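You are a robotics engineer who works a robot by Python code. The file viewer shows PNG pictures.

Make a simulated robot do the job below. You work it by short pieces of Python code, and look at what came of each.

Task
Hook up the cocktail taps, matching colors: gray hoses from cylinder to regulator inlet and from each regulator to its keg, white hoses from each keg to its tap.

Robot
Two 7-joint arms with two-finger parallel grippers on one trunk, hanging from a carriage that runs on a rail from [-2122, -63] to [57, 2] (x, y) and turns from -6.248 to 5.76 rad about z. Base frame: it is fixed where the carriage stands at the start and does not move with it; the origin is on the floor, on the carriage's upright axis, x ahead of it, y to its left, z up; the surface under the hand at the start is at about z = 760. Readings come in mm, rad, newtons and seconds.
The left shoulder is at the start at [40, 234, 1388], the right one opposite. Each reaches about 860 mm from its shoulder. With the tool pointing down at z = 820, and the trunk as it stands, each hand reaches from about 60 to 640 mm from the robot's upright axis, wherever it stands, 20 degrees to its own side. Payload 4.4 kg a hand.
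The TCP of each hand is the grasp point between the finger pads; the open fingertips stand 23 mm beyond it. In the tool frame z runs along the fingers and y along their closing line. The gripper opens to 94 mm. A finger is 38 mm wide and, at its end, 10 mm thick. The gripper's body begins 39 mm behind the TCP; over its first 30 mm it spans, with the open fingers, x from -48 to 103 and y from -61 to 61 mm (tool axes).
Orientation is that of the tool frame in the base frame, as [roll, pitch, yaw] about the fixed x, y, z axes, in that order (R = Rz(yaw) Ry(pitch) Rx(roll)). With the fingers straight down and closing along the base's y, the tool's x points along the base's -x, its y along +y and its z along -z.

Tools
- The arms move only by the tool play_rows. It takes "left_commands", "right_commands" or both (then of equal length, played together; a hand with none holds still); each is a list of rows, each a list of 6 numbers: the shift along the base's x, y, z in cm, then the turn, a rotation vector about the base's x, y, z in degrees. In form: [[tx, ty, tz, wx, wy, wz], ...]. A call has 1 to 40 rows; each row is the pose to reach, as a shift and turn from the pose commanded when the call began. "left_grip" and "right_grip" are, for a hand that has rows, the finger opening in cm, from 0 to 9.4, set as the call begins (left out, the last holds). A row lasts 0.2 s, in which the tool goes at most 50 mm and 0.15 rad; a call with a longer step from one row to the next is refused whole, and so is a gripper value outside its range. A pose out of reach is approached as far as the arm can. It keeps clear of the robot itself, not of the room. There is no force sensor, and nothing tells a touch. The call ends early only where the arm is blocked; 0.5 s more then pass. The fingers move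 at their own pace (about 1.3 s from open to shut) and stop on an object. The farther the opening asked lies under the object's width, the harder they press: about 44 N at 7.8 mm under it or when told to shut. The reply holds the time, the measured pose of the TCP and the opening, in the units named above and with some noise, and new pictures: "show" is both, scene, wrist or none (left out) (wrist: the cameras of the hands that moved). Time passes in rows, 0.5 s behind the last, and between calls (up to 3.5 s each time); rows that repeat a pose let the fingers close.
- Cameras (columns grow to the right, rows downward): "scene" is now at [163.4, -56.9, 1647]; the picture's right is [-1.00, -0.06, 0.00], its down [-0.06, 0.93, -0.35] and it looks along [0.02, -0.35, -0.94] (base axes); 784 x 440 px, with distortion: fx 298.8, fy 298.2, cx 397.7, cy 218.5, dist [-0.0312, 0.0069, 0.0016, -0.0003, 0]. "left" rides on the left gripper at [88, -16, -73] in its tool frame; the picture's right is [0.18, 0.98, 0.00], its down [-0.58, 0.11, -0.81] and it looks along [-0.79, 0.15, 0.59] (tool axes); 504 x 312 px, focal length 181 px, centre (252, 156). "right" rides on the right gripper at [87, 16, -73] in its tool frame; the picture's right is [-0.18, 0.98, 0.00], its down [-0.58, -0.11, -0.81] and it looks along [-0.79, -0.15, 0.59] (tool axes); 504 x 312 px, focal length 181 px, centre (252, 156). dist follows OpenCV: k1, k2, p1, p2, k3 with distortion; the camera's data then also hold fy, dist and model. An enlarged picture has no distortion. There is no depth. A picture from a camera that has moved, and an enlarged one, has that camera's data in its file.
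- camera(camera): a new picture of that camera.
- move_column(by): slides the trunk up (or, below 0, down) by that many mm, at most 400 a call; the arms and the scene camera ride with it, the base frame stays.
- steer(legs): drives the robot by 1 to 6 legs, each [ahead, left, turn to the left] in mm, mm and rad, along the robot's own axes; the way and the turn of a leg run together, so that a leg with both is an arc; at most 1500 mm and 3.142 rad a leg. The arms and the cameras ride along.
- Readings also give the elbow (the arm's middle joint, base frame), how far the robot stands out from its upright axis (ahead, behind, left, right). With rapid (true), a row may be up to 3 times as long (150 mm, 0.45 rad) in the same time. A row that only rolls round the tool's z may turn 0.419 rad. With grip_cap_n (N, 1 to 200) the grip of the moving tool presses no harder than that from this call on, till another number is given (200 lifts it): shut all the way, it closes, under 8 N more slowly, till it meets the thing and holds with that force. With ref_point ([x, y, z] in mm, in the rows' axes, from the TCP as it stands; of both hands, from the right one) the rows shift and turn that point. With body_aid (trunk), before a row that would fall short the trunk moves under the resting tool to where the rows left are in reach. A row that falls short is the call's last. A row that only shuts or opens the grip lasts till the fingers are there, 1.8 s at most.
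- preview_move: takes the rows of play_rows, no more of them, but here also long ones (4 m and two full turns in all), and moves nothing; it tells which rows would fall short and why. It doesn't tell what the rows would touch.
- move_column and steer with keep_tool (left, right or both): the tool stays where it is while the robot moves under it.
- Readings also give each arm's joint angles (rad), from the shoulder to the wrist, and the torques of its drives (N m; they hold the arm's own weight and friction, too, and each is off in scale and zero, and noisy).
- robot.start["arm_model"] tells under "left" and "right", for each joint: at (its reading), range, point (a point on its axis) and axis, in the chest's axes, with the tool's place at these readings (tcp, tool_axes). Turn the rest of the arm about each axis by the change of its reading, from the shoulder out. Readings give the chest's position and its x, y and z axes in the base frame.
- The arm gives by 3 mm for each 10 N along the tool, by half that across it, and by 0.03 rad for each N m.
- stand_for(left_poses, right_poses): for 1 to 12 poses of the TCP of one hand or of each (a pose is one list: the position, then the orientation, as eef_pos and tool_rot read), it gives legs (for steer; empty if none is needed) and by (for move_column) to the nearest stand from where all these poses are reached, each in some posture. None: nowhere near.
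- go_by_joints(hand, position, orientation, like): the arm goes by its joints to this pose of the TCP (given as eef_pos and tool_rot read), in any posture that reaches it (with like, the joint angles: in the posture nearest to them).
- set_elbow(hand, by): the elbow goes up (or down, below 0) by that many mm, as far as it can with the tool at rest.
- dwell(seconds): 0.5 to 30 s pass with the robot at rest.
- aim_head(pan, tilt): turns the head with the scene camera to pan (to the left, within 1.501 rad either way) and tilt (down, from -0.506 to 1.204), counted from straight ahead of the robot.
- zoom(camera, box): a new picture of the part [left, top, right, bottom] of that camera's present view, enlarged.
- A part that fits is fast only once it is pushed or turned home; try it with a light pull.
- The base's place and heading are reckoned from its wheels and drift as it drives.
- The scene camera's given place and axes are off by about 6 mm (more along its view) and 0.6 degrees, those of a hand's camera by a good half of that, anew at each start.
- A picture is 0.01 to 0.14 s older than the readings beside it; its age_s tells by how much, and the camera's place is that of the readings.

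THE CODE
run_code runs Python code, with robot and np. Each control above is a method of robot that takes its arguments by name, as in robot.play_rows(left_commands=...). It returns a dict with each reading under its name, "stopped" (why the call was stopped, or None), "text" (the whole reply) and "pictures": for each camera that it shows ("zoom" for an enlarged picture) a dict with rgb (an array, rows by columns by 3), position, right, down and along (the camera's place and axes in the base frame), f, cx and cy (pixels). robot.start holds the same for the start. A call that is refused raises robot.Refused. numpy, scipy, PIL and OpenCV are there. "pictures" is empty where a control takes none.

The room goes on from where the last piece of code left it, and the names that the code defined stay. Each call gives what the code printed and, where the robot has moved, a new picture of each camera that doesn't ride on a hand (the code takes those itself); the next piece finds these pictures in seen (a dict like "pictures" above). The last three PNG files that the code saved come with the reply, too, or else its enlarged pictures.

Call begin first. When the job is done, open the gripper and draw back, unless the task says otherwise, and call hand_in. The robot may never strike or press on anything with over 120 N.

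Request:
begin()

```text
The code runs in /workdir/runs/start0.
time: 0.0
left_eef_pos: [443.3, -68.2, 1139.5]
left_tool_rot: [-3.141, 0.0, 3.141]
left_grip_width: 94.0
left_joint angles: [0.944, 0.038, -1.089, 1.693, 0.935, -2.011, 1.351]
left_joint torques: [17.62, -3.59, 6.79, 2.98, 0.0, -0.04, -0.07]
left_elbow: [351.9, 222.6, 1180.3]
right_eef_pos: [309.2, -397.9, 1107.6]
right_tool_rot: [-3.139, 0.0, -3.139]
right_grip_width: 93.9
right_joint angles: [0.009, 1.489, -0.375, 2.334, 1.251, -1.368, 0.81]
right_joint torques: [6.55, 14.73, 7.83, 2.13, 0.02, -0.02, 0.04]
right_elbow: [68.7, -606.4, 1346.1]
trunk travel left (down, up): [-525.0, 245.0]
robot x, y, heading: [-1.4, 1.4, 0.002]
stands out: [492.0, 94.0, 305.0, 681.0]
chest position: [-0.5, 0.0, 1387.9]
chest axes: [[1.0, 0.0, 0.0], [0.0, 1.0, 0.0], [0.0, 0.0, 1.0]]
head pan, tilt: [-1.511, 1.213]
at 0 s; pictures: scene
```

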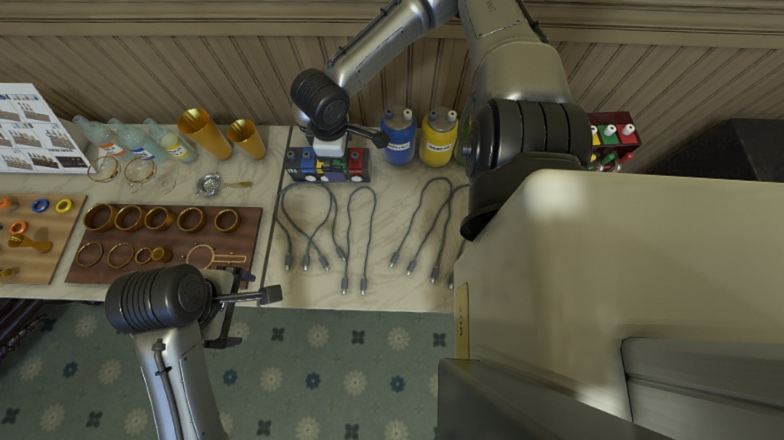

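```python
from PIL import Image
import json
print({k:(v if k not in('pictures','text','arm_model') else '...') for k,v in robot.start.items()})
print(robot.start['arm_model'])
def save(p,name,scale=1):
    im=Image.fromarray(p['rgb'])
    if scale!=1: im=im.resize((int(im.width*scale),int(im.height*scale)),Image.LANCZOS)
    im.save(name)
r=robot.camera(camera='left'); pl=r['pictures']['left']; save(pl,'l.png',2)
r=robot.camera(camera='right'); pr=r['pictures']['right']; save(pr,'r.png',2)
print({k:v for k,v in pr.items() if k!='rgb'})
r=robot.zoom(camera='scene',box=[260,90,500,310]); save(r['pictures']['zoom'],'z.png')
print({k:v for k,v in r['pictures']['zoom'].items() if k!='rgb'}, r['pictures']['zoom']['rgb'].shape)
```

```text
{'stopped': None, 'text': '...', 'time': 0.0, 'left_eef_pos': [443.3, -68.2, 1139.5], 'left_tool_rot': [-3.141, 0.0, 3.141], 'left_grip_width': 94.0, 'left_joint angles': [0.944, 0.038, -1.089, 1.693, 0.935, -2.011, 1.351], 'left_joint torques': [17.62, -3.59, 6.79, 2.98, 0.0, -0.04, -0.07], 'left_elbow': [351.9, 222.6, 1180.3], 'right_eef_pos': [309.2, -397.9, 1107.6], 'right_tool_rot': [-3.139, 0.0, -3.139], 'right_grip_width': 93.9, 'right_joint angles': [0.009, 1.489, -0.375, 2.334, 1.251, -1.368, 0.81], 'right_joint torques': [6.55, 14.73, 7.83, 2.13, 0.02, -0.02, 0.04], 'right_elbow': [68.7, -606.4, 1346.1], 'trunk travel left (down, up)': [-525.0, 245.0], 'robot x, y, heading': [-1.4, 1.4, 0.002], 'stands out': [492.0, 94.0, 305.0, 681.0], 'chest position': [-0.5, 0.0, 1387.9], 'chest axes': [[1.0, 0.0, 0.0], [0.0, 1.0, 0.0], [0.0, 0.0, 1.0]], 'head pan, tilt': [-1.511, 1.213], 'pictures': '...', 'arm_model': '...'}
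{'left': {'at': [0.9451, 0.0384, -1.08839, 1.69297, 0.9355, -2.0101, 1.35088], 'range': [[-1.15192, 2.96706], [-0.40143, 2.56563], [-2.56563, 2.56563], [0.03491, 2.51327], [-2.86234, 2.86234], [-2.00713, 2.00713], [-3.00197, 3.00197]], 'point': [[40.0, 161.4, 0.0], [40.0, 234.3, 0.0], [131.0, 238.7, -65.7], [352.7, 221.1, -208.0], [399.6, 126.9, -180.6], [443.5, -68.6, -86.6], [443.5, -68.6, -141.6]], 'axis': [[0.0, -1.0, 0.0], [0.5857, 0.0, 0.8105], [-0.8099, -0.0384, 0.5853], [-0.5044, -0.4635, -0.7285], [-0.1984, 0.8833, -0.4247], [-0.9757, -0.219, 0.0004], [0.0005, -0.0006, 1.0]], 'slides': [False, False, False, False, False, False, False], 'tcp': [443.5, -68.5, -248.6], 'tool_axes': [[-1.0, -0.0008, 0.0005], [-0.0008, 1.0, 0.0006], [-0.0005, 0.0006, -1.0]]}, 'right': {'at': [0.00838, 1.48807, -0.37577, 2.33298, 1.25123, -1.36816, 0.80948], 'range': [[-1.15192, 2.96706], [-0.40143, 2.56563], [-2.56563, 2.56563], [0.03491, 2.51327], [-2.86234, 2.86234], [-2.00713, 2.00713], [-3.00197, 3.00197]], 'point': [[40.0, -161.4, 0.0], [40.0, -234.4, 0.0], [40.1, -346.3, -9.3], [69.4, -606.6, -42.1], [159.9, -554.5, -72.7], [309.2, -397.4, -117.4], [309.2, -397.4, -172.4]], 'axis': [[0.0, -1.0, 0.0], [-1.0, 0.0, -0.0084], [0.0007, -0.9966, -0.0826], [0.3592, -0.0769, 0.9301], [0.6746, 0.7101, -0.2018], [0.7251, -0.6887, 0.0008], [0.0001, -0.001, -1.0]], 'slides': [False, False, False, False, False, False, False], 'tcp': [309.2, -397.5, -279.4], 'tool_axes': [[-1.0, -0.0018, -0.0001], [-0.0018, 1.0, -0.001], [0.0001, -0.001, -1.0]]}}
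{'position': array([ 220.6, -379.9, 1181.3]), 'right': array([ 1.838e-01,  9.829e-01, -6.000e-04]), 'down': array([ 0.5808, -0.1081,  0.8069]), 'along': array([ 0.7931, -0.1486, -0.5908]), 'f': 181.4, 'cx': 252.0, 'cy': 156.0, 'age_s': 0.114}
{'position': array([ 163.4,  -56.9, 1647. ]), 'right': array([-0.9983, -0.0588,  0.    ]), 'down': array([-0.0551,  0.9348, -0.3509]), 'along': array([ 0.0206, -0.3503, -0.9364]), 'f': 594.5, 'cx': 427.7, 'cy': 259.8, 'age_s': 0.119} (443, 784, 3)
at 0 s; pictures: l.png, r.png, z.png
```

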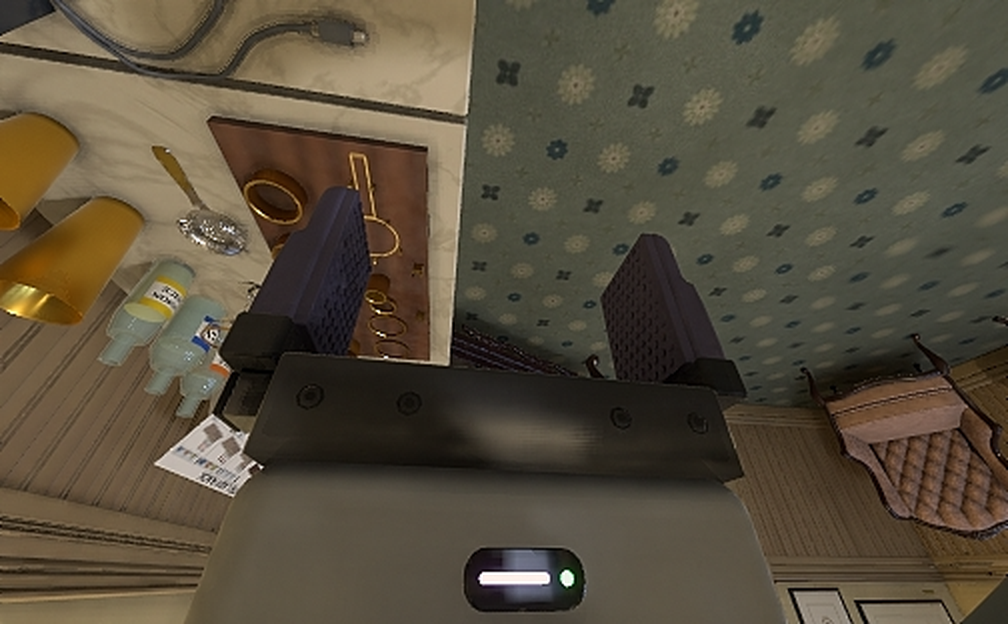

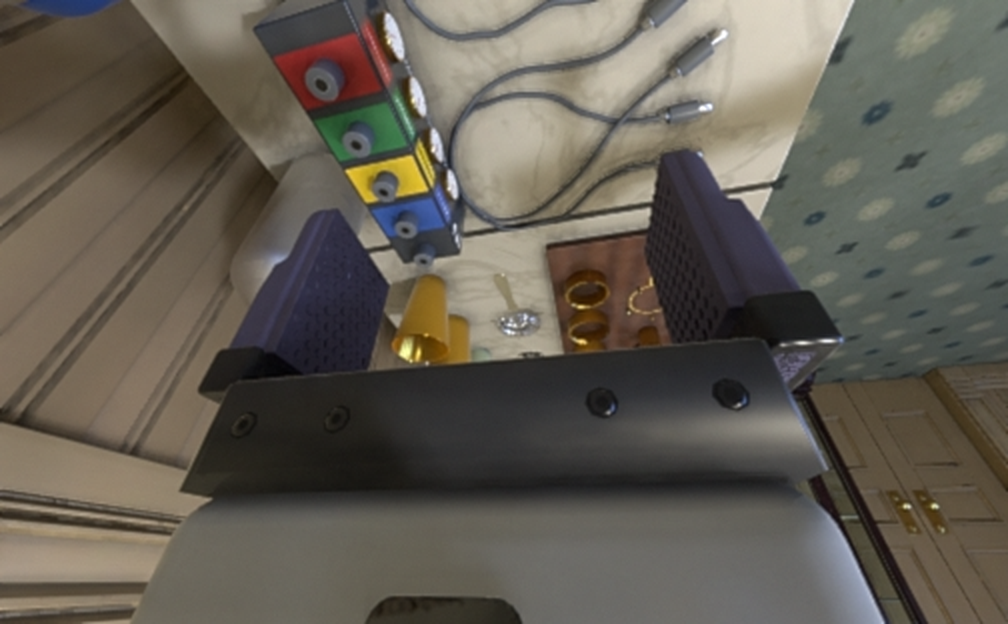

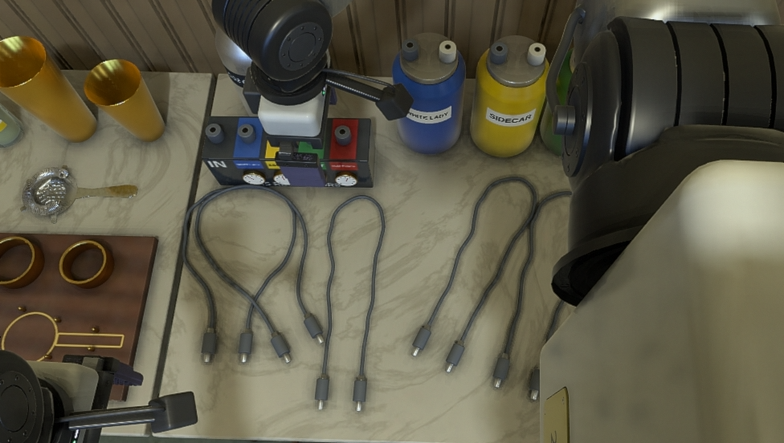

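```python
import cv2
from scipy.spatial.transform import Rotation as Rot
np.set_printoptions(precision=1,suppress=True,linewidth=160)
def ray(p,u,v):
    if 'dist' in p and p['dist'] is not None:
        K=np.array([[p.get('fx',p['f']),0,p['cx']],[0,p.get('fy',p['f']),p['cy']],[0,0,1.]])
        x,y=cv2.undistortPoints(np.array([[[u,v]]],float),K,np.array(p['dist'],float))[0,0]
    else:
        x=(u-p['cx'])/p['f']; y=(v-p['cy'])/p['f']
    d=np.array(p['along'])+x*np.array(p['right'])+y*np.array(p['down'])
    return np.array(p['position'],float), d/np.linalg.norm(d)
def onz(p,u,v,z):
    o,d=ray(p,u,v); return o+d*(z-o[2])/d[2]
def proj(p,X):
    X=np.array(X,float)-np.array(p['position'])
    c=np.array([X@np.array(p['right']),X@np.array(p['down']),X@np.array(p['along'])])
    if 'dist' in p and p['dist'] is not None:
        K=np.array([[p.get('fx',p['f']),0,p['cx']],[0,p.get('fy',p['f']),p['cy']],[0,0,1.]])
        return cv2.projectPoints(c.reshape(1,1,3),np.zeros(3),np.zeros(3),K,np.array(p['dist'],float))[0][0,0]
    return np.array([p['cx']+p['f']*c[0]/c[2],p['cy']+p['f']*c[1]/c[2]])
def tri(obs):
    A=np.zeros((3,3));b=np.zeros(3)
    for p,u,v in obs:
        o,d=ray(p,u,v); M=np.eye(3)-np.outer(d,d); A+=M;b+=M@o
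    X=np.linalg.solve(A,b)
    res=[np.linalg.norm(np.cross(X-ray(p,u,v)[0],ray(p,u,v)[1])) for p,u,v in obs]
    return X,np.array(res)
ps=robot.start['pictures']['scene']
print({k:v for k,v in ps.items() if k!='rgb'})
for n,(u,v) in dict(front1=(300,307),front2=(440,312),back1=(290,126),back2=(20,122),back3=(640,168)).items(): print(n,onz(ps,u,v,760))
pz=r['pictures']['zoom']
print('red post',tri([(pz,343,130),(pr,322/2,80/2)]))
print('blue post',tri([(pz,246,128),(pr,405/2,228/2)]))
print('in post',tri([(pz,214,128),(pr,422/2,259/2)]))
print('plug',tri([(pz,287,361),(pr,722/2,36/2)]))
print('plug',tri([(pz,245,362),(pr,710/2,107/2)]))
```

```text
{'position': array([ 163.4,  -56.9, 1647. ]), 'right': array([-1. , -0.1,  0. ]), 'down': array([-0.1,  0.9, -0.4]), 'along': array([ 0. , -0.4, -0.9]), 'f': 298.8, 'cx': 397.7, 'cy': 218.5, 'fy': 298.2, 'dist': array([-0.,  0.,  0., -0.,  0.]), 'model': 'radial', 'age_s': 0.119}
front1 [ 446.4 -101.7  760. ]
front2 [  46.1 -111.9  760. ]
back1 [ 593.  -723.8  760. ]
back2 [1622.7 -696.3  760. ]
back3 [-643.1 -625.9  760. ]
red post (array([ 316.3, -542.8,  874.7]), array([5.3, 5.3]))
blue post (array([ 467.8, -541.4,  869. ]), array([3.9, 3.9]))
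in post (array([ 517.1, -539.8,  868.6]), array([3., 3.]))
plug (array([ 374.1, -209.1,  788.1]), array([2.7, 2.7]))
plug (array([ 435.5, -203.9,  789.2]), array([1.6, 1.6]))
at 0 s; pictures: none, as the robot has not moved
```

```python
r=robot.aim_head(pan=-1.5,tilt=0.55); save(r['pictures']['scene'],'a.png',1.5); pa=r['pictures']['scene']
r=robot.aim_head(pan=0,tilt=0.5); save(r['pictures']['scene'],'b.png',1.5)
r=robot.aim_head(pan=-1.0,tilt=1.0); 
for n,(u,v) in dict(kegbase=(430,153),yk=(503,156)).items(): print(n,onz(pz,u,v,770))
o,d=ray(pz,447,50); print(o+d*(-590-o[1])/d[1])
```

```text
kegbase [ 190.1 -577.5  770. ]
yk [  67. -579.  770.]
[ 169.4 -590.  1011.9]
at 5 s; pictures: scene, a.png, b.png
```

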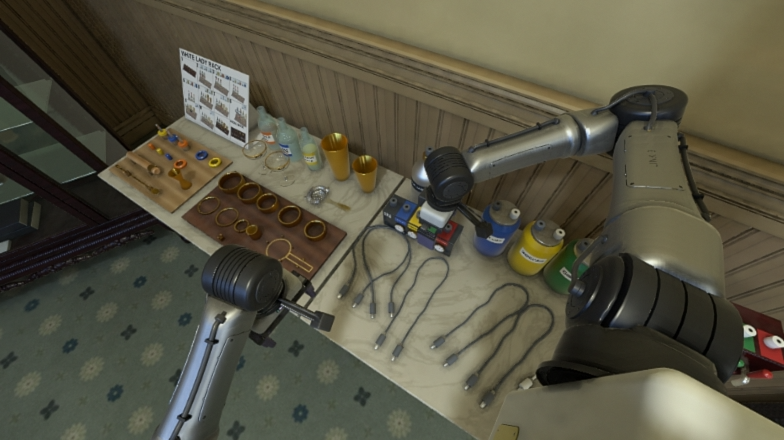

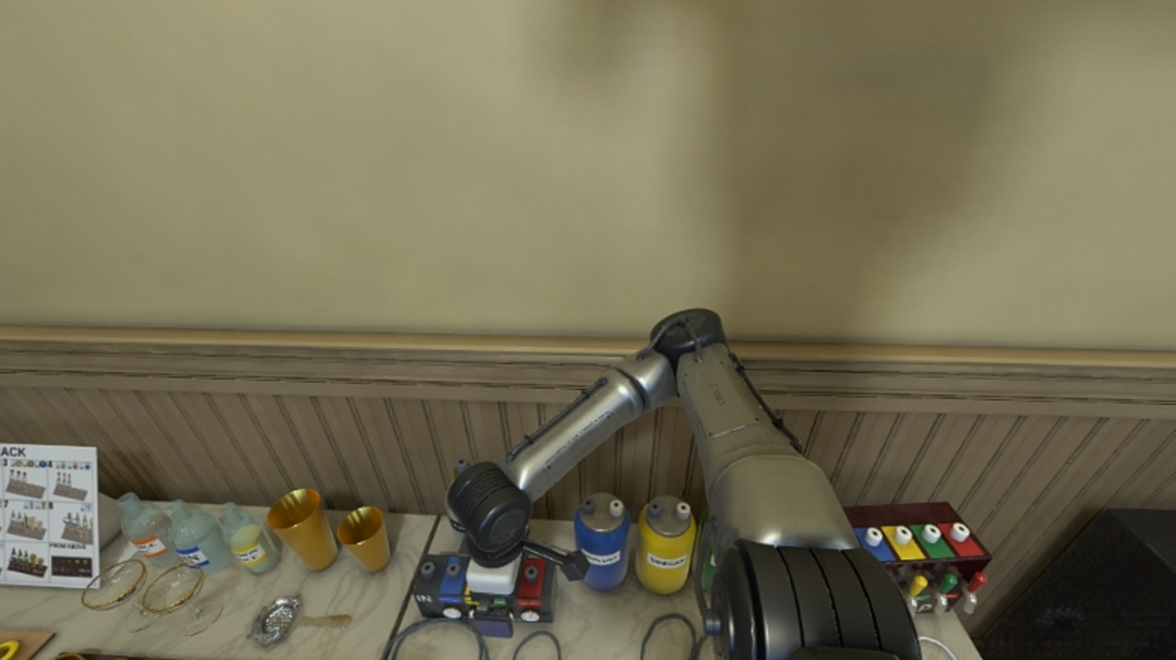

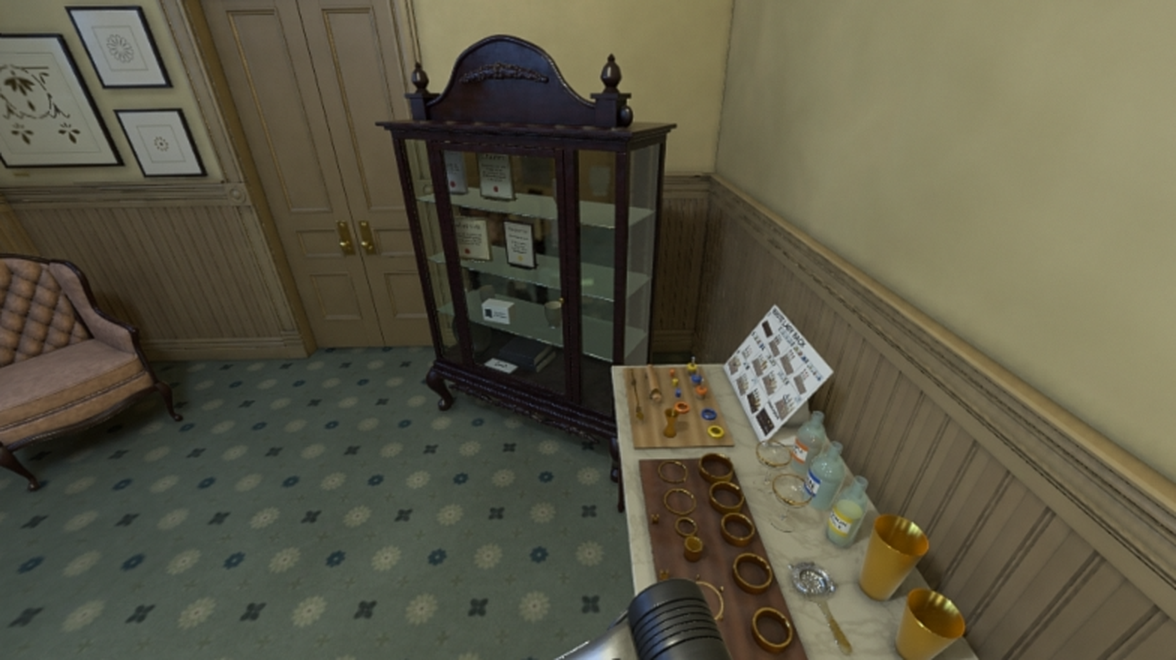

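```python
def st(r):
    for k in ['time','stopped','left_eef_pos','left_tool_rot','left_grip_width','left_elbow','right_eef_pos','right_tool_rot','right_grip_width','right_elbow','robot x, y, heading','stands out','chest position']:
        print(k,r.get(k),end=' | ')
    print()
rows=[[0,12*t,0,0,0,0] for t in np.linspace(0.2,1,5)]
r=robot.play_rows(right_commands=rows); st(r)
r=robot.move_column(by=100); st(r)
print(r['text'])
```

```text
time 6.6 | stopped None | left_eef_pos [443.2, -68.3, 1139.3] | left_tool_rot [3.14, 0.0, 3.141] | left_grip_width 94.0 | left_elbow [351.9, 222.6, 1180.3] | right_eef_pos [309.8, -278.7, 1108.7] | right_tool_rot [-3.137, 0.0, -3.139] | right_grip_width 93.9 | right_elbow [135.7, -550.2, 1202.2] | robot x, y, heading [-1.4, 1.4, 0.002] | stands out [491.0, 94.0, 305.0, 625.0] | chest position [-0.6, -0.1, 1388.2] | 
time 8.3 | stopped None | left_eef_pos [443.5, -68.4, 1238.2] | left_tool_rot [3.14, -0.002, 3.141] | left_grip_width 94.0 | left_elbow [350.6, 219.9, 1280.6] | right_eef_pos [309.2, -278.1, 1208.9] | right_tool_rot [-3.139, 0.0, -3.139] | right_grip_width 93.9 | right_elbow [135.8, -546.6, 1304.6] | robot x, y, heading [-1.4, 1.4, 0.002] | stands out [492.0, 94.0, 305.0, 625.0] | chest position [-0.4, -0.4, 1489.7] | 
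time: 8.3
left_eef_pos: [443.5, -68.4, 1238.2]
left_tool_rot: [3.14, -0.002, 3.141]
left_grip_width: 94.0
left_joint angles: [0.942, 0.038, -1.089, 1.689, 0.934, -2.007, 1.349]
left_joint torques: [18.67, -4.25, 6.85, 3.08, 0.12, -0.29, -0.02]
left_elbow: [350.6, 219.9, 1280.6]
right_eef_pos: [309.2, -278.1, 1208.9]
right_tool_rot: [-3.139, 0.0, -3.139]
right_grip_width: 93.9
right_joint angles: [0.356, 1.037, -0.628, 2.459, 1.087, -1.824, 1.084]
right_joint torques: [8.95, 10.03, 6.91, 3.77, 0.1, -0.08, 0.07]
right_elbow: [135.8, -546.6, 1304.6]
trunk travel left (down, up): [-625.0, 145.0]
robot x, y, heading: [-1.4, 1.4, 0.002]
stands out: [492.0, 94.0, 305.0, 625.0]
chest position: [-0.4, -0.4, 1489.7]
chest axes: [[1.0, 0.0, 0.0], [0.0, 1.0, 0.0001], [0.0, -0.0001, 1.0]]
head pan, tilt: [-1.0, 0.998]
at 8 s; pictures: scene
```

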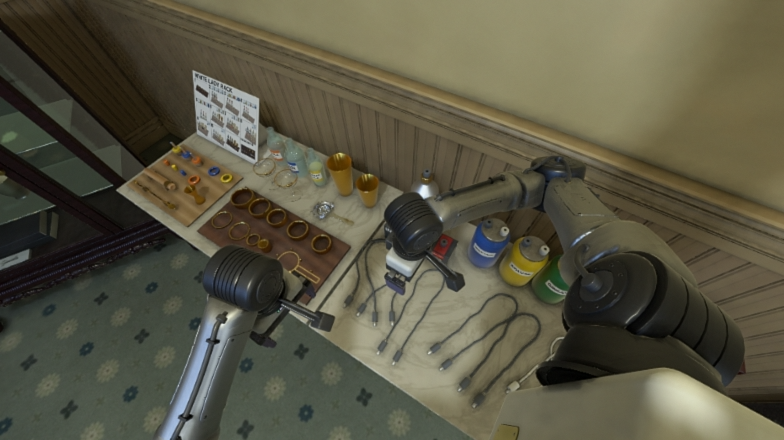

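```python
r=robot.steer(legs=[[0,0,-1.573]]); st(r)
r=robot.aim_head(pan=0,tilt=1.1); p0=r['pictures']['scene']; save(p0,'a.png',2)
print({k:v for k,v in p0.items() if k!='rgb'})
```

```text
time 12.6 | stopped None | left_eef_pos [-57.8, -445.2, 1240.1] | left_tool_rot [3.139, 0.0, 1.596] | left_grip_width 94.0 | left_elbow [230.2, -347.1, 1282.0] | right_eef_pos [-271.0, -315.0, 1209.9] | right_tool_rot [-3.141, -0.001, 1.595] | right_grip_width 93.9 | right_elbow [-547.4, -146.2, 1305.4] | robot x, y, heading [2.0, 0.7, -1.555] | stands out [492.0, 94.0, 305.0, 625.0] | chest position [-0.3, -0.5, 1489.7] | 
{'position': array([   5.1, -225.7, 1754.4]), 'right': array([-1., -0.,  0.]), 'down': array([-0. ,  0.9, -0.5]), 'along': array([ 0. , -0.5, -0.9]), 'f': 298.8, 'cx': 397.7, 'cy': 218.5, 'fy': 298.2, 'dist': array([-0.,  0.,  0., -0.,  0.]), 'model': 'radial', 'age_s': 0.11}
at 14 s; pictures: scene, a.png
```

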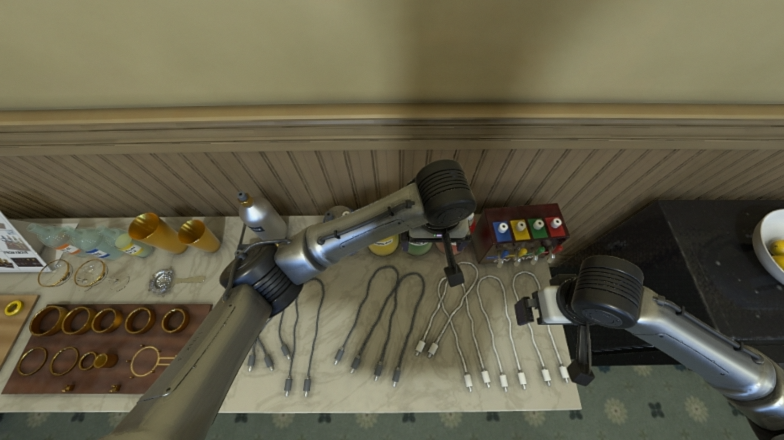

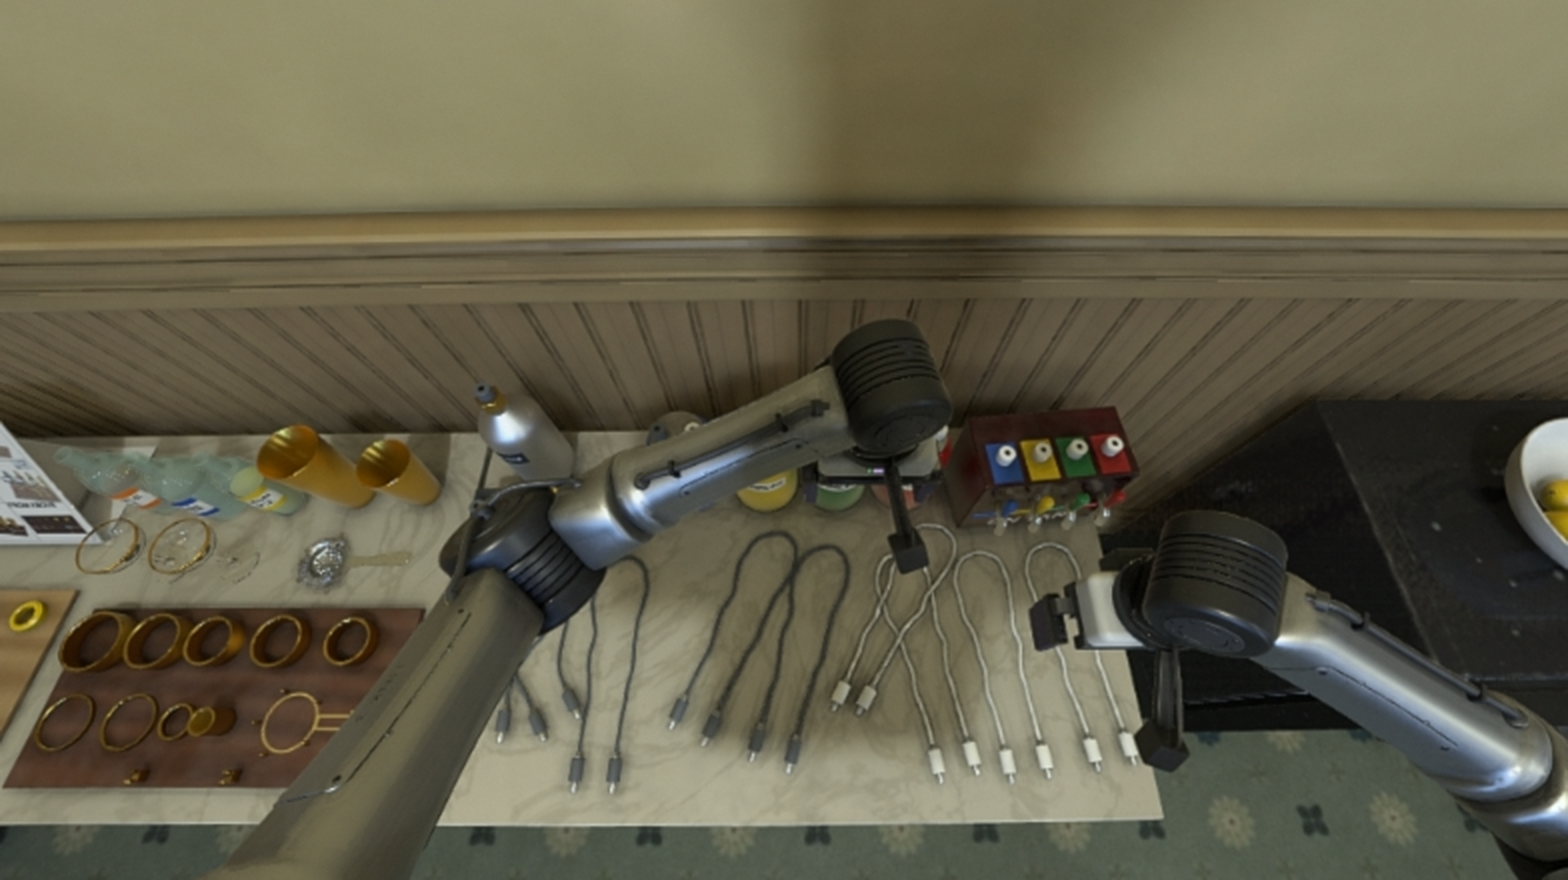

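```python
S={}
def upd(r):
    for k,v in r.items():
        if k not in('pictures','text'): S[k]=v
    return r
upd(r)
def pos(h): return np.array(S[h+'_eef_pos'],float)
def rot(h): return Rot.from_euler('xyz',S[h+'_tool_rot'])
def mkrows(dp,dR,step=35,astep=0.12,hold=0):
    rv=dR.as_rotvec() if dR is not None else np.zeros(3)
    n=int(max(1,np.ceil(np.linalg.norm(dp)/step),np.ceil(np.linalg.norm(rv)/astep)))
    rows=[[*(np.array(dp)*(i/n)/10),*(np.degrees(rv)*(i/n))] for i in range(1,n+1)]
    return [[float(x) for x in q] for q in rows+[rows[-1]]*hold]
def brief(h):
    print(h,'pos',pos(h),'rpy',np.round(S[h+'_tool_rot'],3).tolist(),'w',S[h+'_grip_width'],'q',S[h+'_joint angles'],'elb',S[h+'_elbow'],'stopped',S['stopped'])
def play(h,rows,grip=None,**kw):
    a={h+'_commands':rows}
    if grip is not None: a[h+'_grip']=grip
    r=upd(robot.play_rows(**a,**kw))
    if r['stopped']: print('STOPPED:',r['stopped'])
    return r
def rel(h,dp,dR=None,grip=None,step=35,astep=0.12,hold=0,**kw):
    return play(h,mkrows(np.array(dp,float),dR,step,astep,hold),grip,**kw)
def go(h,p=None,R=None,grip=None,step=35,astep=0.12,hold=0,**kw):
    dp=np.zeros(3) if p is None else np.array(p,float)-pos(h)
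    dR=None if R is None else R*rot(h).inv()
    return rel(h,dp,dR,grip,step,astep,hold,**kw)
def prev(h,p,R=None):
    dp=np.array(p,float)-pos(h); dR=None if R is None else R*rot(h).inv()
    r=robot.preview_move(**{h+'_commands':mkrows(dp,dR,50,0.15)}); print(r['text']); return r
prev('left',[450,-250,1240]); prev('right',[-450,-200,1210])
```

```text
every row is in reach
right hand would fall short: row 2, 3, 4, 5 (row 2: joint 4 at its end (1 is at the shoulder); short by 22.0 mm and 0.0 rad; another posture of the arm reaches the last pose; with body_aid the robot looks for a place from which the rows are in reach)
at 14 s; pictures: scene
```

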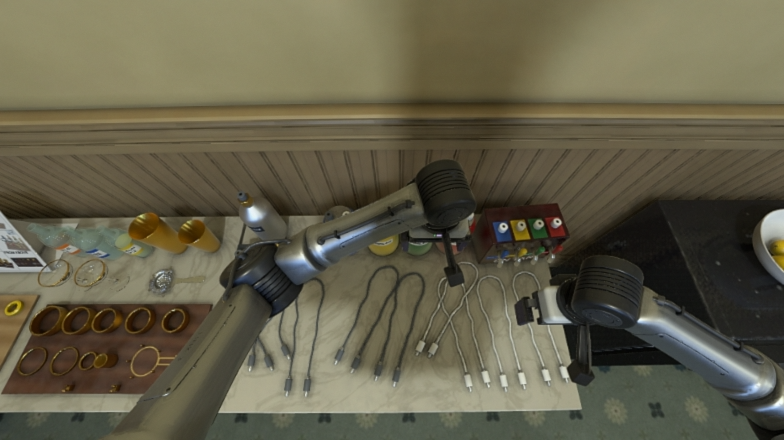

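```python
prev('right',[-520,-280,1180])
go('left',[520,-250,1200]); brief('left')
go('right',[-520,-280,1180]); brief('right')
r=robot.camera(camera='scene'); p0=r['pictures']['scene']
r=robot.zoom(camera='scene',box=[215,175,425,415]); z1=r['pictures']['zoom']; save(z1,'a.png',1.5)
r=robot.zoom(camera='scene',box=[380,175,590,415]); z2=r['pictures']['zoom']; save(z2,'b.png',1.5)
```

```text
every row is in reach
left pos [ 520.6 -248.5 1199.8] rpy [-3.14, -0.001, 1.592] w 94.0 q [0.799, 1.82, -1.37, 2.189, 1.382, -1.019, 0.442] elb [605.0, 14.8, 1536.9] stopped None
right pos [-521.1 -280.2 1181. ] rpy [3.14, -0.001, 1.595] w 93.9 q [-0.014, 1.899, -0.784, 2.119, 1.454, -0.726, 0.464] elb [-591.5, -75.8, 1586.9] stopped None
at 20 s; pictures: scene, a.png, b.png
```

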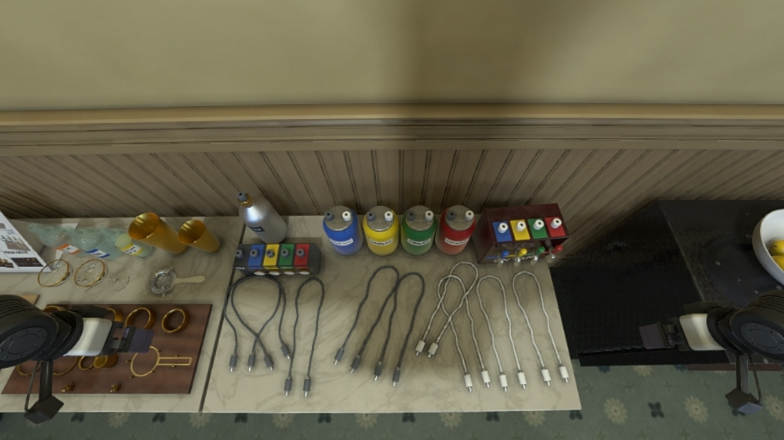

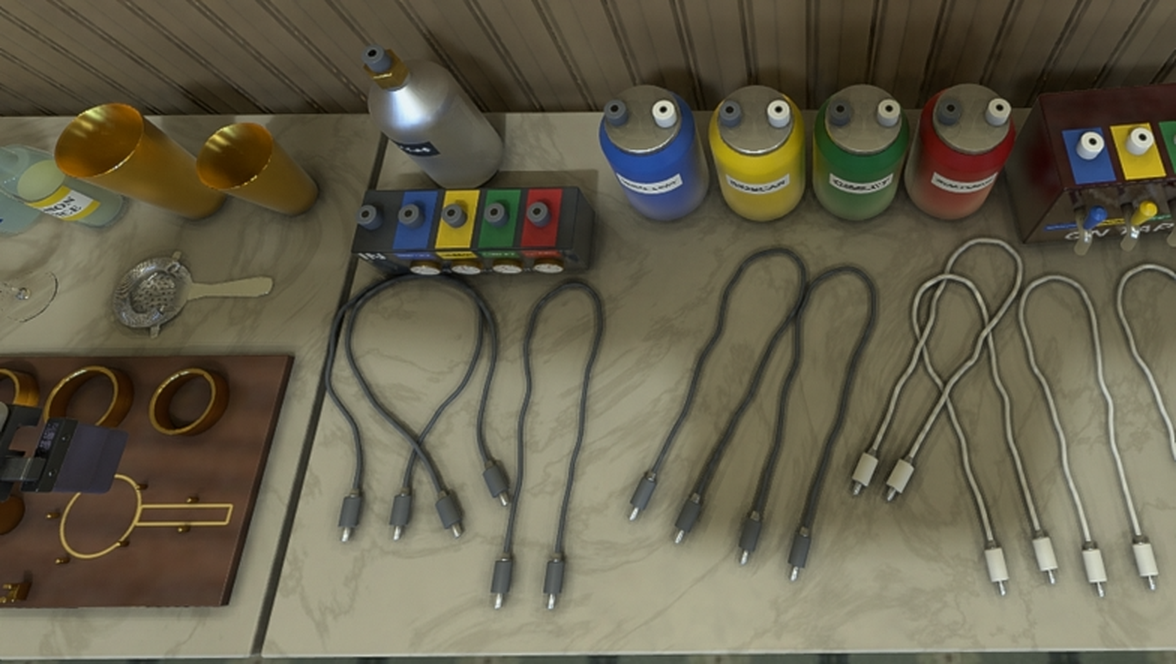

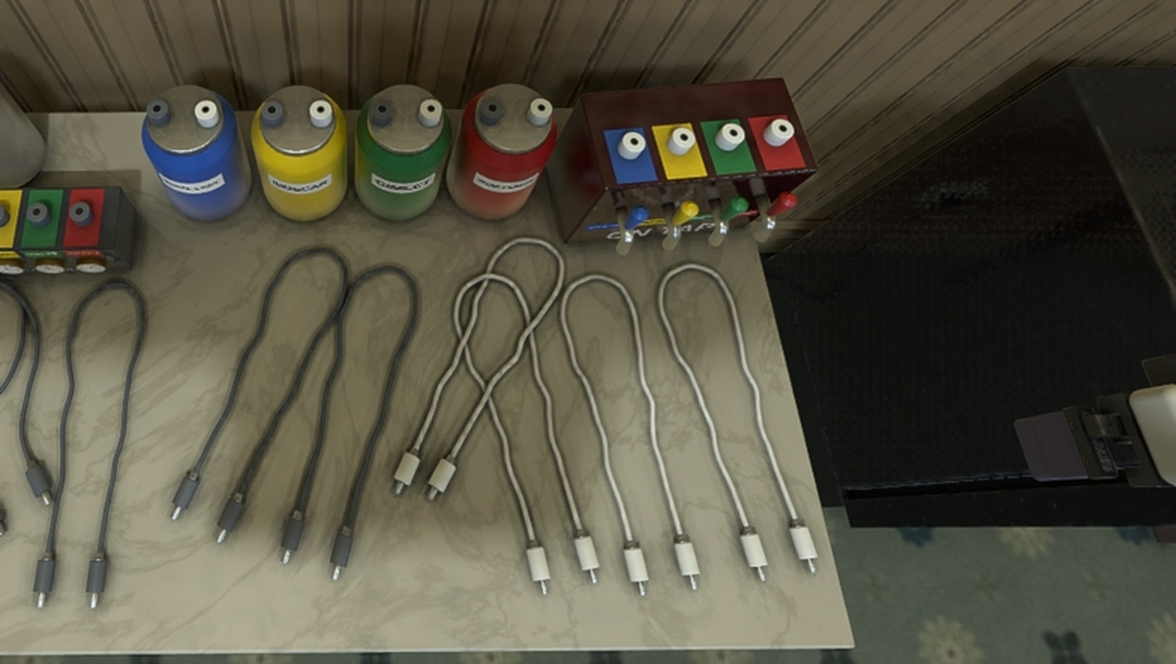

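```python
def zoom(cam,box,name=None,scale=1):
    r=upd(robot.zoom(camera=cam,box=[float(b) for b in box])); p=r['pictures']['zoom']
    if name: save(p,name,scale)
    return p
z3=zoom('scene',[215,265,335,400],'a.png',1.5)
z4=zoom('scene',[400,250,520,400],'b.png',1.5)
z5=zoom('scene',[450,195,580,270],'c.png',1.5)
print(z3['rgb'].shape,z3['f'],z5['f'])
```

```text
(443, 784, 3) 959.6 1743.1
at 20 s; pictures: a.png, b.png, c.png
```

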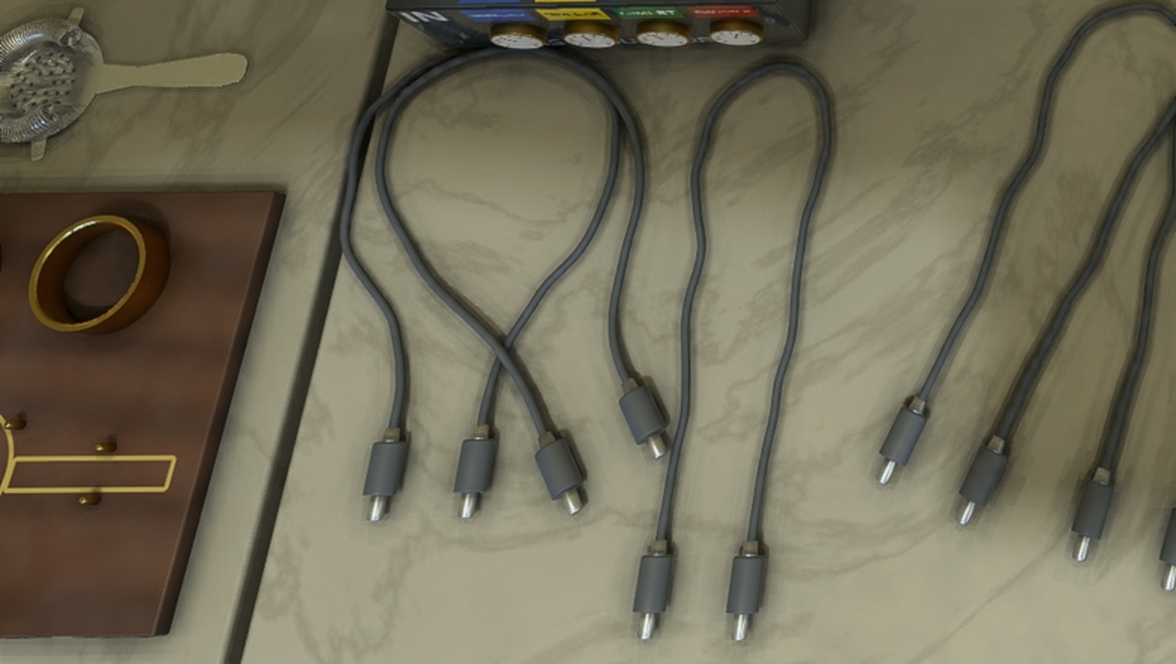

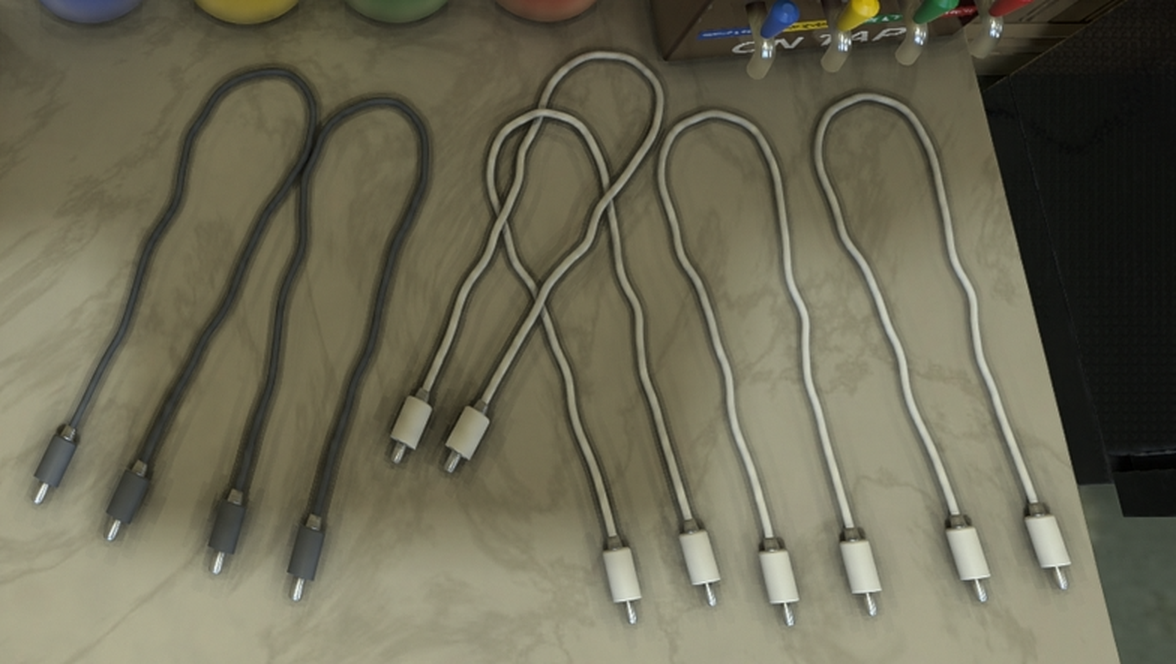

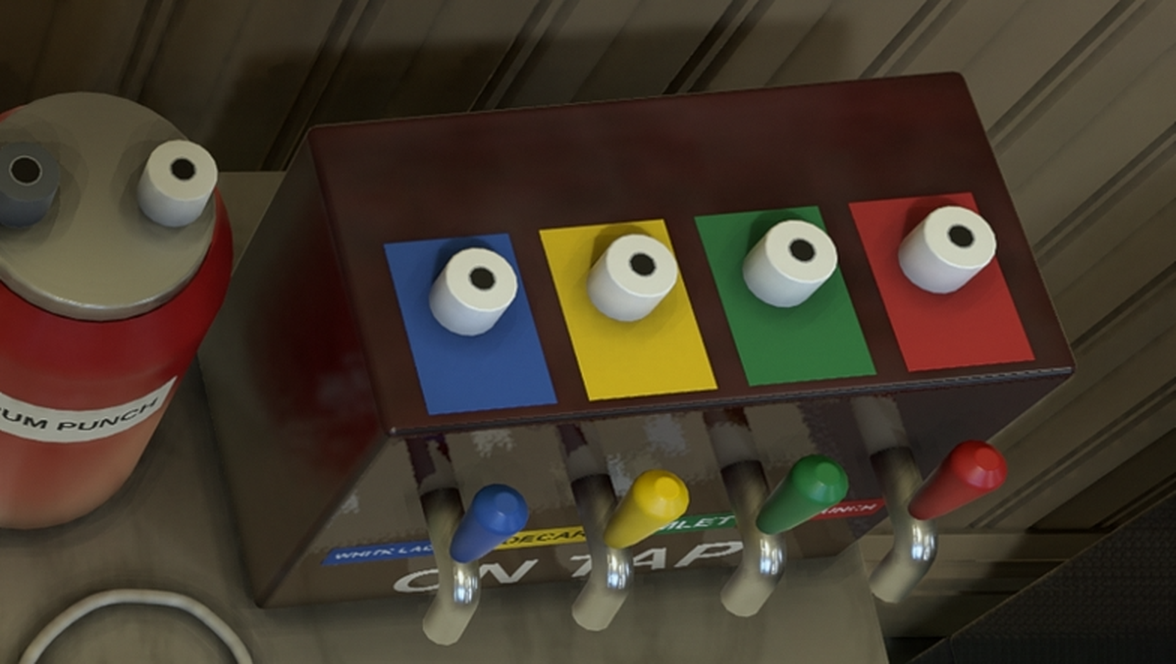

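```python
from scipy.optimize import least_squares
AM=robot.start['arm_model']
def fk_chest(h,q):
    m=AM[h]; R=np.eye(3); t=np.zeros(3); pts=[]
    for i in range(7):
        a=np.array(m['axis'][i]); a=a/np.linalg.norm(a); p=np.array(m['point'][i])
        pts.append(R@p+t)
        Ri=Rot.from_rotvec(a*(q[i]-m['at'][i])).as_matrix()
        t=R@(p-Ri@p)+t; R=R@Ri
    return R@np.array(m['tcp'])+t, R@np.array(m['tool_axes']).T, pts
def chest(): return np.array(S['chest position'],float), np.array(S['chest axes'],float).T
def fk(h,q,ch=None):
    c,A=ch if ch is not None else chest()
    p,R,pts=fk_chest(h,q); return c+A@p, A@R, [c+A@x for x in pts]
def ik(h,p,R,q0,ch=None,w=2.0):
    rng=np.array(AM[h]['range']); lo=rng[:,0]+0.03; hi=rng[:,1]-0.03
    Rm=R.as_matrix(); q0=np.clip(np.array(q0,float),lo+1e-3,hi-1e-3)
    def f(q):
        pp,RR,_=fk(h,q,ch)
        return np.r_[pp-p,300*Rot.from_matrix(RR@Rm.T).as_rotvec(),w*(q-q0)]
    s=least_squares(f,q0,bounds=(lo,hi),max_nfev=60)
    return s.x,np.linalg.norm(s.fun[:6])
for h in('left','right'):
    p,R,pts=fk(h,S[h+'_joint angles']); print(p,pos(h),Rot.from_matrix(R).as_euler('xyz').round(3).tolist(),pts[3],pts[5])
# triangulate with the start view
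s=1.5
print('blue keg white',tri([(pz,447,49),(z1,663/s,108/s)]))
print('blue keg gray',tri([(pz,409,46),(z1,614/s,107/s)]))
print('yel keg white',tri([(pz,536,50),(z1,779/s,108/s)]))
print('yel keg gray',tri([(pz,497,47),(z1,728/s,107/s)]))
print('red reg',tri([(pz,343,130),(z1,537/s,209/s)]))
print('in reg',tri([(pz,213,128),(z1,368/s,212/s)]))
print('plug tip',tri([(pz,321,409),(z1,498/s,607/s)]))
print('cyl',tri([(pa,462/s,463/s),(z1,374/s,53/s)]))
print('tap blue',tri([(pa,873/s,535/s),(z5,481/s,278/s)]))
print('tap red',tri([(pa,960/s,529/s),(z5,960/s,236/s)]))
print('handle red',tri([(pa,982/s,577/s),(z5,985/s,457/s)]))
def hl(p,pts,z=765):
    P=np.array([onz(p,u/s,v/s,z) for u,v in pts]); return np.linalg.norm(np.diff(P,axis=0),axis=1).sum(),P[0],P[-1]
print('G3',hl(z3,[(660,545),(680,420),(688,310),(700,260),(697,170),(712,110),(745,78),(785,66),(820,90),(827,145),(803,230),(790,340),(768,430),(752,545)]))
print('G2',hl(z3,[(482,428),(500,365),(540,290),(590,240),(613,170),(615,110),(570,62),(510,52),(440,62),(395,105),(382,170),(400,240),(440,295),(500,345),(550,435)]))
print('G4',hl(z4,[(70,428),(130,320),(150,250),(178,200),(187,140),(215,95),(265,73),(305,90),(308,145),(265,215),(230,295),(175,390),(143,465)]))
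print('W4',hl(z4,[(955,515),(935,450),(910,400),(897,340),(865,270),(835,220),(818,160),(830,115),(870,97),(910,115),(935,165),(947,240),(972,295),(980,365),(1010,440),(1035,505)]))
```

```text
[ 520.1 -249.  1200.9] [ 520.4 -248.5 1199.9] [-3.142, -0.002, 1.595] [ 604.3   13.6 1538.1] [ 520.1 -249.3 1362.9]
[-521.3 -281.  1181.9] [-521.1 -280.2 1181. ] [3.14, 0.001, 1.595] [-594.6  -77.6 1589.5] [-521.6 -280.8 1343.9]
blue keg white (array([ 171.2, -648.9,  945.3]), array([1.4, 1.4]))
blue keg gray (array([ 226. , -647.5,  948.9]), array([0.8, 0.8]))
yel keg white (array([  41.5, -651. ,  948.4]), array([0.1, 0.1]))
yel keg gray (array([  98.3, -648.3,  953.8]), array([0.1, 0.1]))
red reg (array([ 324.4, -558.4,  857.9]), array([0.5, 0.5]))
in reg (array([ 527.7, -554.2,  849.9]), array([0.9, 0.9]))
plug tip (array([ 326.5, -149.3,  752.9]), array([1., 1.]))
cyl (array([ 465.7, -665.9, 1029.2]), array([1.9, 1.9]))
tap blue (array([-297.2, -611.1,  962.9]), array([1.6, 1.6]))
tap red (array([-454.1, -624.3,  974.9]), array([1.7, 1.7]))
handle red (array([-467. , -559.3,  937.8]), array([0.3, 0.3]))
G3 (np.float64(636.5570296856594), array([ 324.3, -198.8,  765. ]), array([ 268.5, -200. ,  765. ]))
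G2 (np.float64(662.2578133423297), array([ 448. , -260.8,  765. ]), array([ 404.5, -257.7,  765. ]))
G4 (np.float64(631.3849290076689), array([ 175.8, -282.8,  765. ]), array([ 122.9, -260.5,  765. ]))
W4 (np.float64(632.3345659912655), array([-430.9, -241.6,  765. ]), array([-486.6, -248.9,  765. ]))
at 20 s; pictures: none, as the robot has not moved
```

```python
np.set_printoptions(precision=2,suppress=True,linewidth=160)
def Rgrip(a,f,al):
    a=np.array(a,float);a/=np.linalg.norm(a); f=np.array(f,float); f=f-a*(f@a); f/=np.linalg.norm(f); al=np.radians(al)
    z=np.cos(al)*f+np.sin(al)*a; x=-np.cos(al)*a+np.sin(al)*f
    return Rot.from_matrix(np.c_[x,np.cross(z,x),z])
def Rpick(psi,al): psi=np.radians(psi); return Rgrip([np.cos(psi),np.sin(psi),0],[0,0,-1],al)
def Rins(phi,al): phi=np.radians(phi); return Rgrip([0,0,-1],[np.cos(phi),np.sin(phi),0],al)
def margin(h,q):
    rng=np.array(AM[h]['range']); return np.minimum(q-rng[:,0],rng[:,1]-q).min()
def sols(h,p,R,ch=None,n=25,seed=0):
    rs=np.random.RandomState(seed); rng=np.array(AM[h]['range']); out=[]
    for i in range(n):
        q0=rs.uniform(rng[:,0]*0.8+rng[:,1]*0.2,rng[:,1]*0.8+rng[:,0]*0.2)
        q,e=ik(h,p,R,q0,ch,w=0.5)
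        if e<1: out.append(q)
    out.sort(key=lambda q:-margin(h,q)); return out
A0=chest()[1]; ch=(np.array([50,0,1388.]),A0)
import time; t=time.time()
for name,p,R in [('pick',[324,-180,785],Rpick(90,12)),('ins reg',[527,-540,875],Rins(-90,12)),('ins keg',[100,-635,970],Rins(-90,12))]:
    print(name)
    for q in sols('left',np.array(p,float),R,ch)[:10]:
        print(q,round(margin('left',q),2),fk('left',q,ch)[2][3])
print(time.time()-t)
```

```text
pick
[ 0.39  0.9  -1.58  1.82  0.7  -1.04 -1.99] 0.69 [ 561.53 -125.9  1150.34]
[-0.02  0.82 -1.    1.82  0.61 -1.24 -2.27] 0.69 [ 541.86  -39.04 1113.63]
[-0.12  0.77 -0.86  1.82  0.57 -1.29 -2.35] 0.65 [ 529.69  -16.04 1103.3 ]
[-0.18  0.73 -0.76  1.82  0.54 -1.33 -2.42] 0.59 [ 517.62    1.85 1095.04]
[ 0.74  0.84 -2.06  1.82  0.74 -0.87 -1.75] 0.5 [ 550.26 -199.85 1179.15]
[ 0.69  0.86 -1.99  1.82 -2.41  0.9   1.35] 0.46 [ 553.85 -187.7  1174.53]
[ 0.26  0.89 -1.4   1.82 -2.46  1.1   1.07] 0.4 [ 559.43  -99.58 1139.51]
[ 0.05  0.85 -1.12  1.82 -2.51  1.2   0.93] 0.35 [ 548.99  -56.82 1121.37]
[-0.07  0.8  -0.94  1.82 -2.55  1.26  0.84] 0.31 [ 537.    -29.18 1109.18]
[-0.12  0.77 -0.85  1.82 -2.57  1.3   0.79] 0.29 [ 528.48  -14.18 1102.39]
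ins reg
[ 0.32  0.78 -0.91  1.04 -1.83 -0.49 -0.23] 1.0 [ 534.24 -137.34 1126.08]
[ 0.35  0.79 -0.97  1.04 -1.78 -0.51 -0.24] 1.0 [ 536.99 -141.31 1130.32]
[ 0.35  0.8  -0.97  1.04 -1.78 -0.51 -0.24] 1.0 [ 537.15 -141.56 1130.58]
[ 0.43  0.83 -1.15  1.04 -1.65 -0.58 -0.26] 1.0 [ 544.04 -154.55 1143.47]
[ 0.51  0.85 -1.33  1.04 -1.54 -0.65 -0.27] 1.0 [ 548.55 -168.43 1155.79]
[ 0.65  0.86 -1.61  1.04 -1.38 -0.75 -0.25] 0.96 [ 551.02 -191.27 1173.57]
[ 0.28  0.75 -0.8   1.04 -1.94 -0.44 -0.2 ] 0.92 [ 527.72 -129.64 1117.2 ]
[ 0.11  0.42  0.    1.04 -0.57  0.29 -2.19] 0.81 [ 440.82 -100.83 1052.45]
[ 0.11  0.41  0.03  1.04 -0.64  0.3  -2.14] 0.81 [ 436.63 -101.22 1050.62]
[ 0.11  0.39  0.06  1.04 -0.72  0.31 -2.1 ] 0.79 [ 432.06 -101.78 1048.71]
ins keg
[ 0.84  0.23 -1.55  1.2  -0.62 -1.02 -1.26] 0.63 [ 346.39 -310.32 1140.1 ]
[ 0.97  0.22 -1.78  1.2  -0.49 -1.1  -1.12] 0.62 [ 343.22 -335.96 1171.13]
[ 0.67  0.2  -1.24  1.2  -0.77 -0.9  -1.44] 0.6 [ 336.02 -272.43 1101.52]
[ 0.65  0.19 -1.2   1.2  -0.79 -0.88 -1.46] 0.59 [ 333.44 -267.39 1096.97]
[ 0.59  0.17 -1.09  1.2  -0.84 -0.83 -1.52] 0.57 [ 325.29 -254.13 1085.65]
[ 0.54  0.14 -1.    1.2  -0.89 -0.79 -1.58] 0.54 [ 316.54 -242.61 1076.6 ]
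[ 0.54  0.14 -0.99  1.2  -0.89 -0.78 -1.58] 0.54 [ 315.87 -241.78 1075.98]
[ 0.53  0.13 -0.97  1.2  -0.9  -0.77 -1.59] 0.53 [ 313.63 -239.18 1074.06]
[ 0.51  0.11 -0.92  1.2  -0.92 -0.74 -1.63] 0.51 [ 307.46 -232.42 1069.27]
[ 0.5   0.11 -0.9   1.2   2.21  0.74  1.51] 0.51 [ 306.09 -231.1  1068.36]
9.490094423294067
at 20 s; pictures: none, as the robot has not moved
```

```python
print('black corner',tri([(pa,1110/1.5,510/1.5),(p0,657,200)]))
dR=Rot.from_rotvec([0,0,-np.radians(170)])
rows=mkrows(np.array([380,-260,1100])-pos('left'),dR,astep=0.14)
print(robot.preview_move(left_commands=rows)['text'])
play('left',rows); brief('left')
```

```text
black corner (array([-876.  , -756.68,  888.88]), array([2.36, 2.36]))
every row is in reach
left pos [ 380.1 -261.1 1099. ] rpy [-3.141, -0.001, -1.379] w 94.0 q [0.728, 1.421, -1.501, 2.283, 0.927, -1.105, -1.957] elb [601.3, -89.5, 1422.9] stopped None
at 25 s; pictures: scene
```

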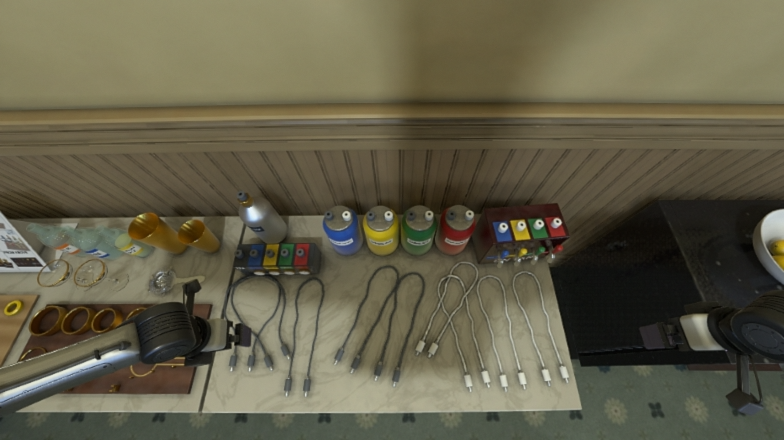

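```python
upd(robot.move_column(by=-110))
upd(robot.steer(legs=[[0,45,-0.012]])); print(S['robot x, y, heading'],S['chest position'])
go('left',[300,-215,880],Rpick(90,0)); brief('left')
def cam(c,name=None,scale=2):
    r=upd(robot.camera(camera=c)); p=r['pictures'][c]; p['tcp']={h:(pos(h),rot(h)) for h in('left','right')}
    if name: save(p,name,scale)
    return p
def zoom(c,box,name=None,scale=1):
    r=upd(robot.zoom(camera=c,box=[float(b) for b in box])); p=r['pictures']['zoom']; p['tcp']={h:(pos(h),rot(h)) for h in('left','right')}
    if name: save(p,name,scale)
    return p
a=cam('left','a.png',2.5)
ps_=cam('scene'); u,v=proj(ps_,pos('left')+[0,0,60]); zz=zoom('scene',[u-70,v-50,u+70,v+50],'b.png',1.5)
```

```text
[46.2, -1.6, -1.562] [44.4, 1.9, 1379.1]
left pos [ 300.7 -212.   879.4] rpy [-3.138, -0.001, -1.572] w 94.0 q [0.504, 1.021, -1.599, 2.182, 0.517, -1.204, -1.768] elb [586.6, -139.0, 1187.3] stopped None
at 30 s; pictures: scene, a.png, b.png
```

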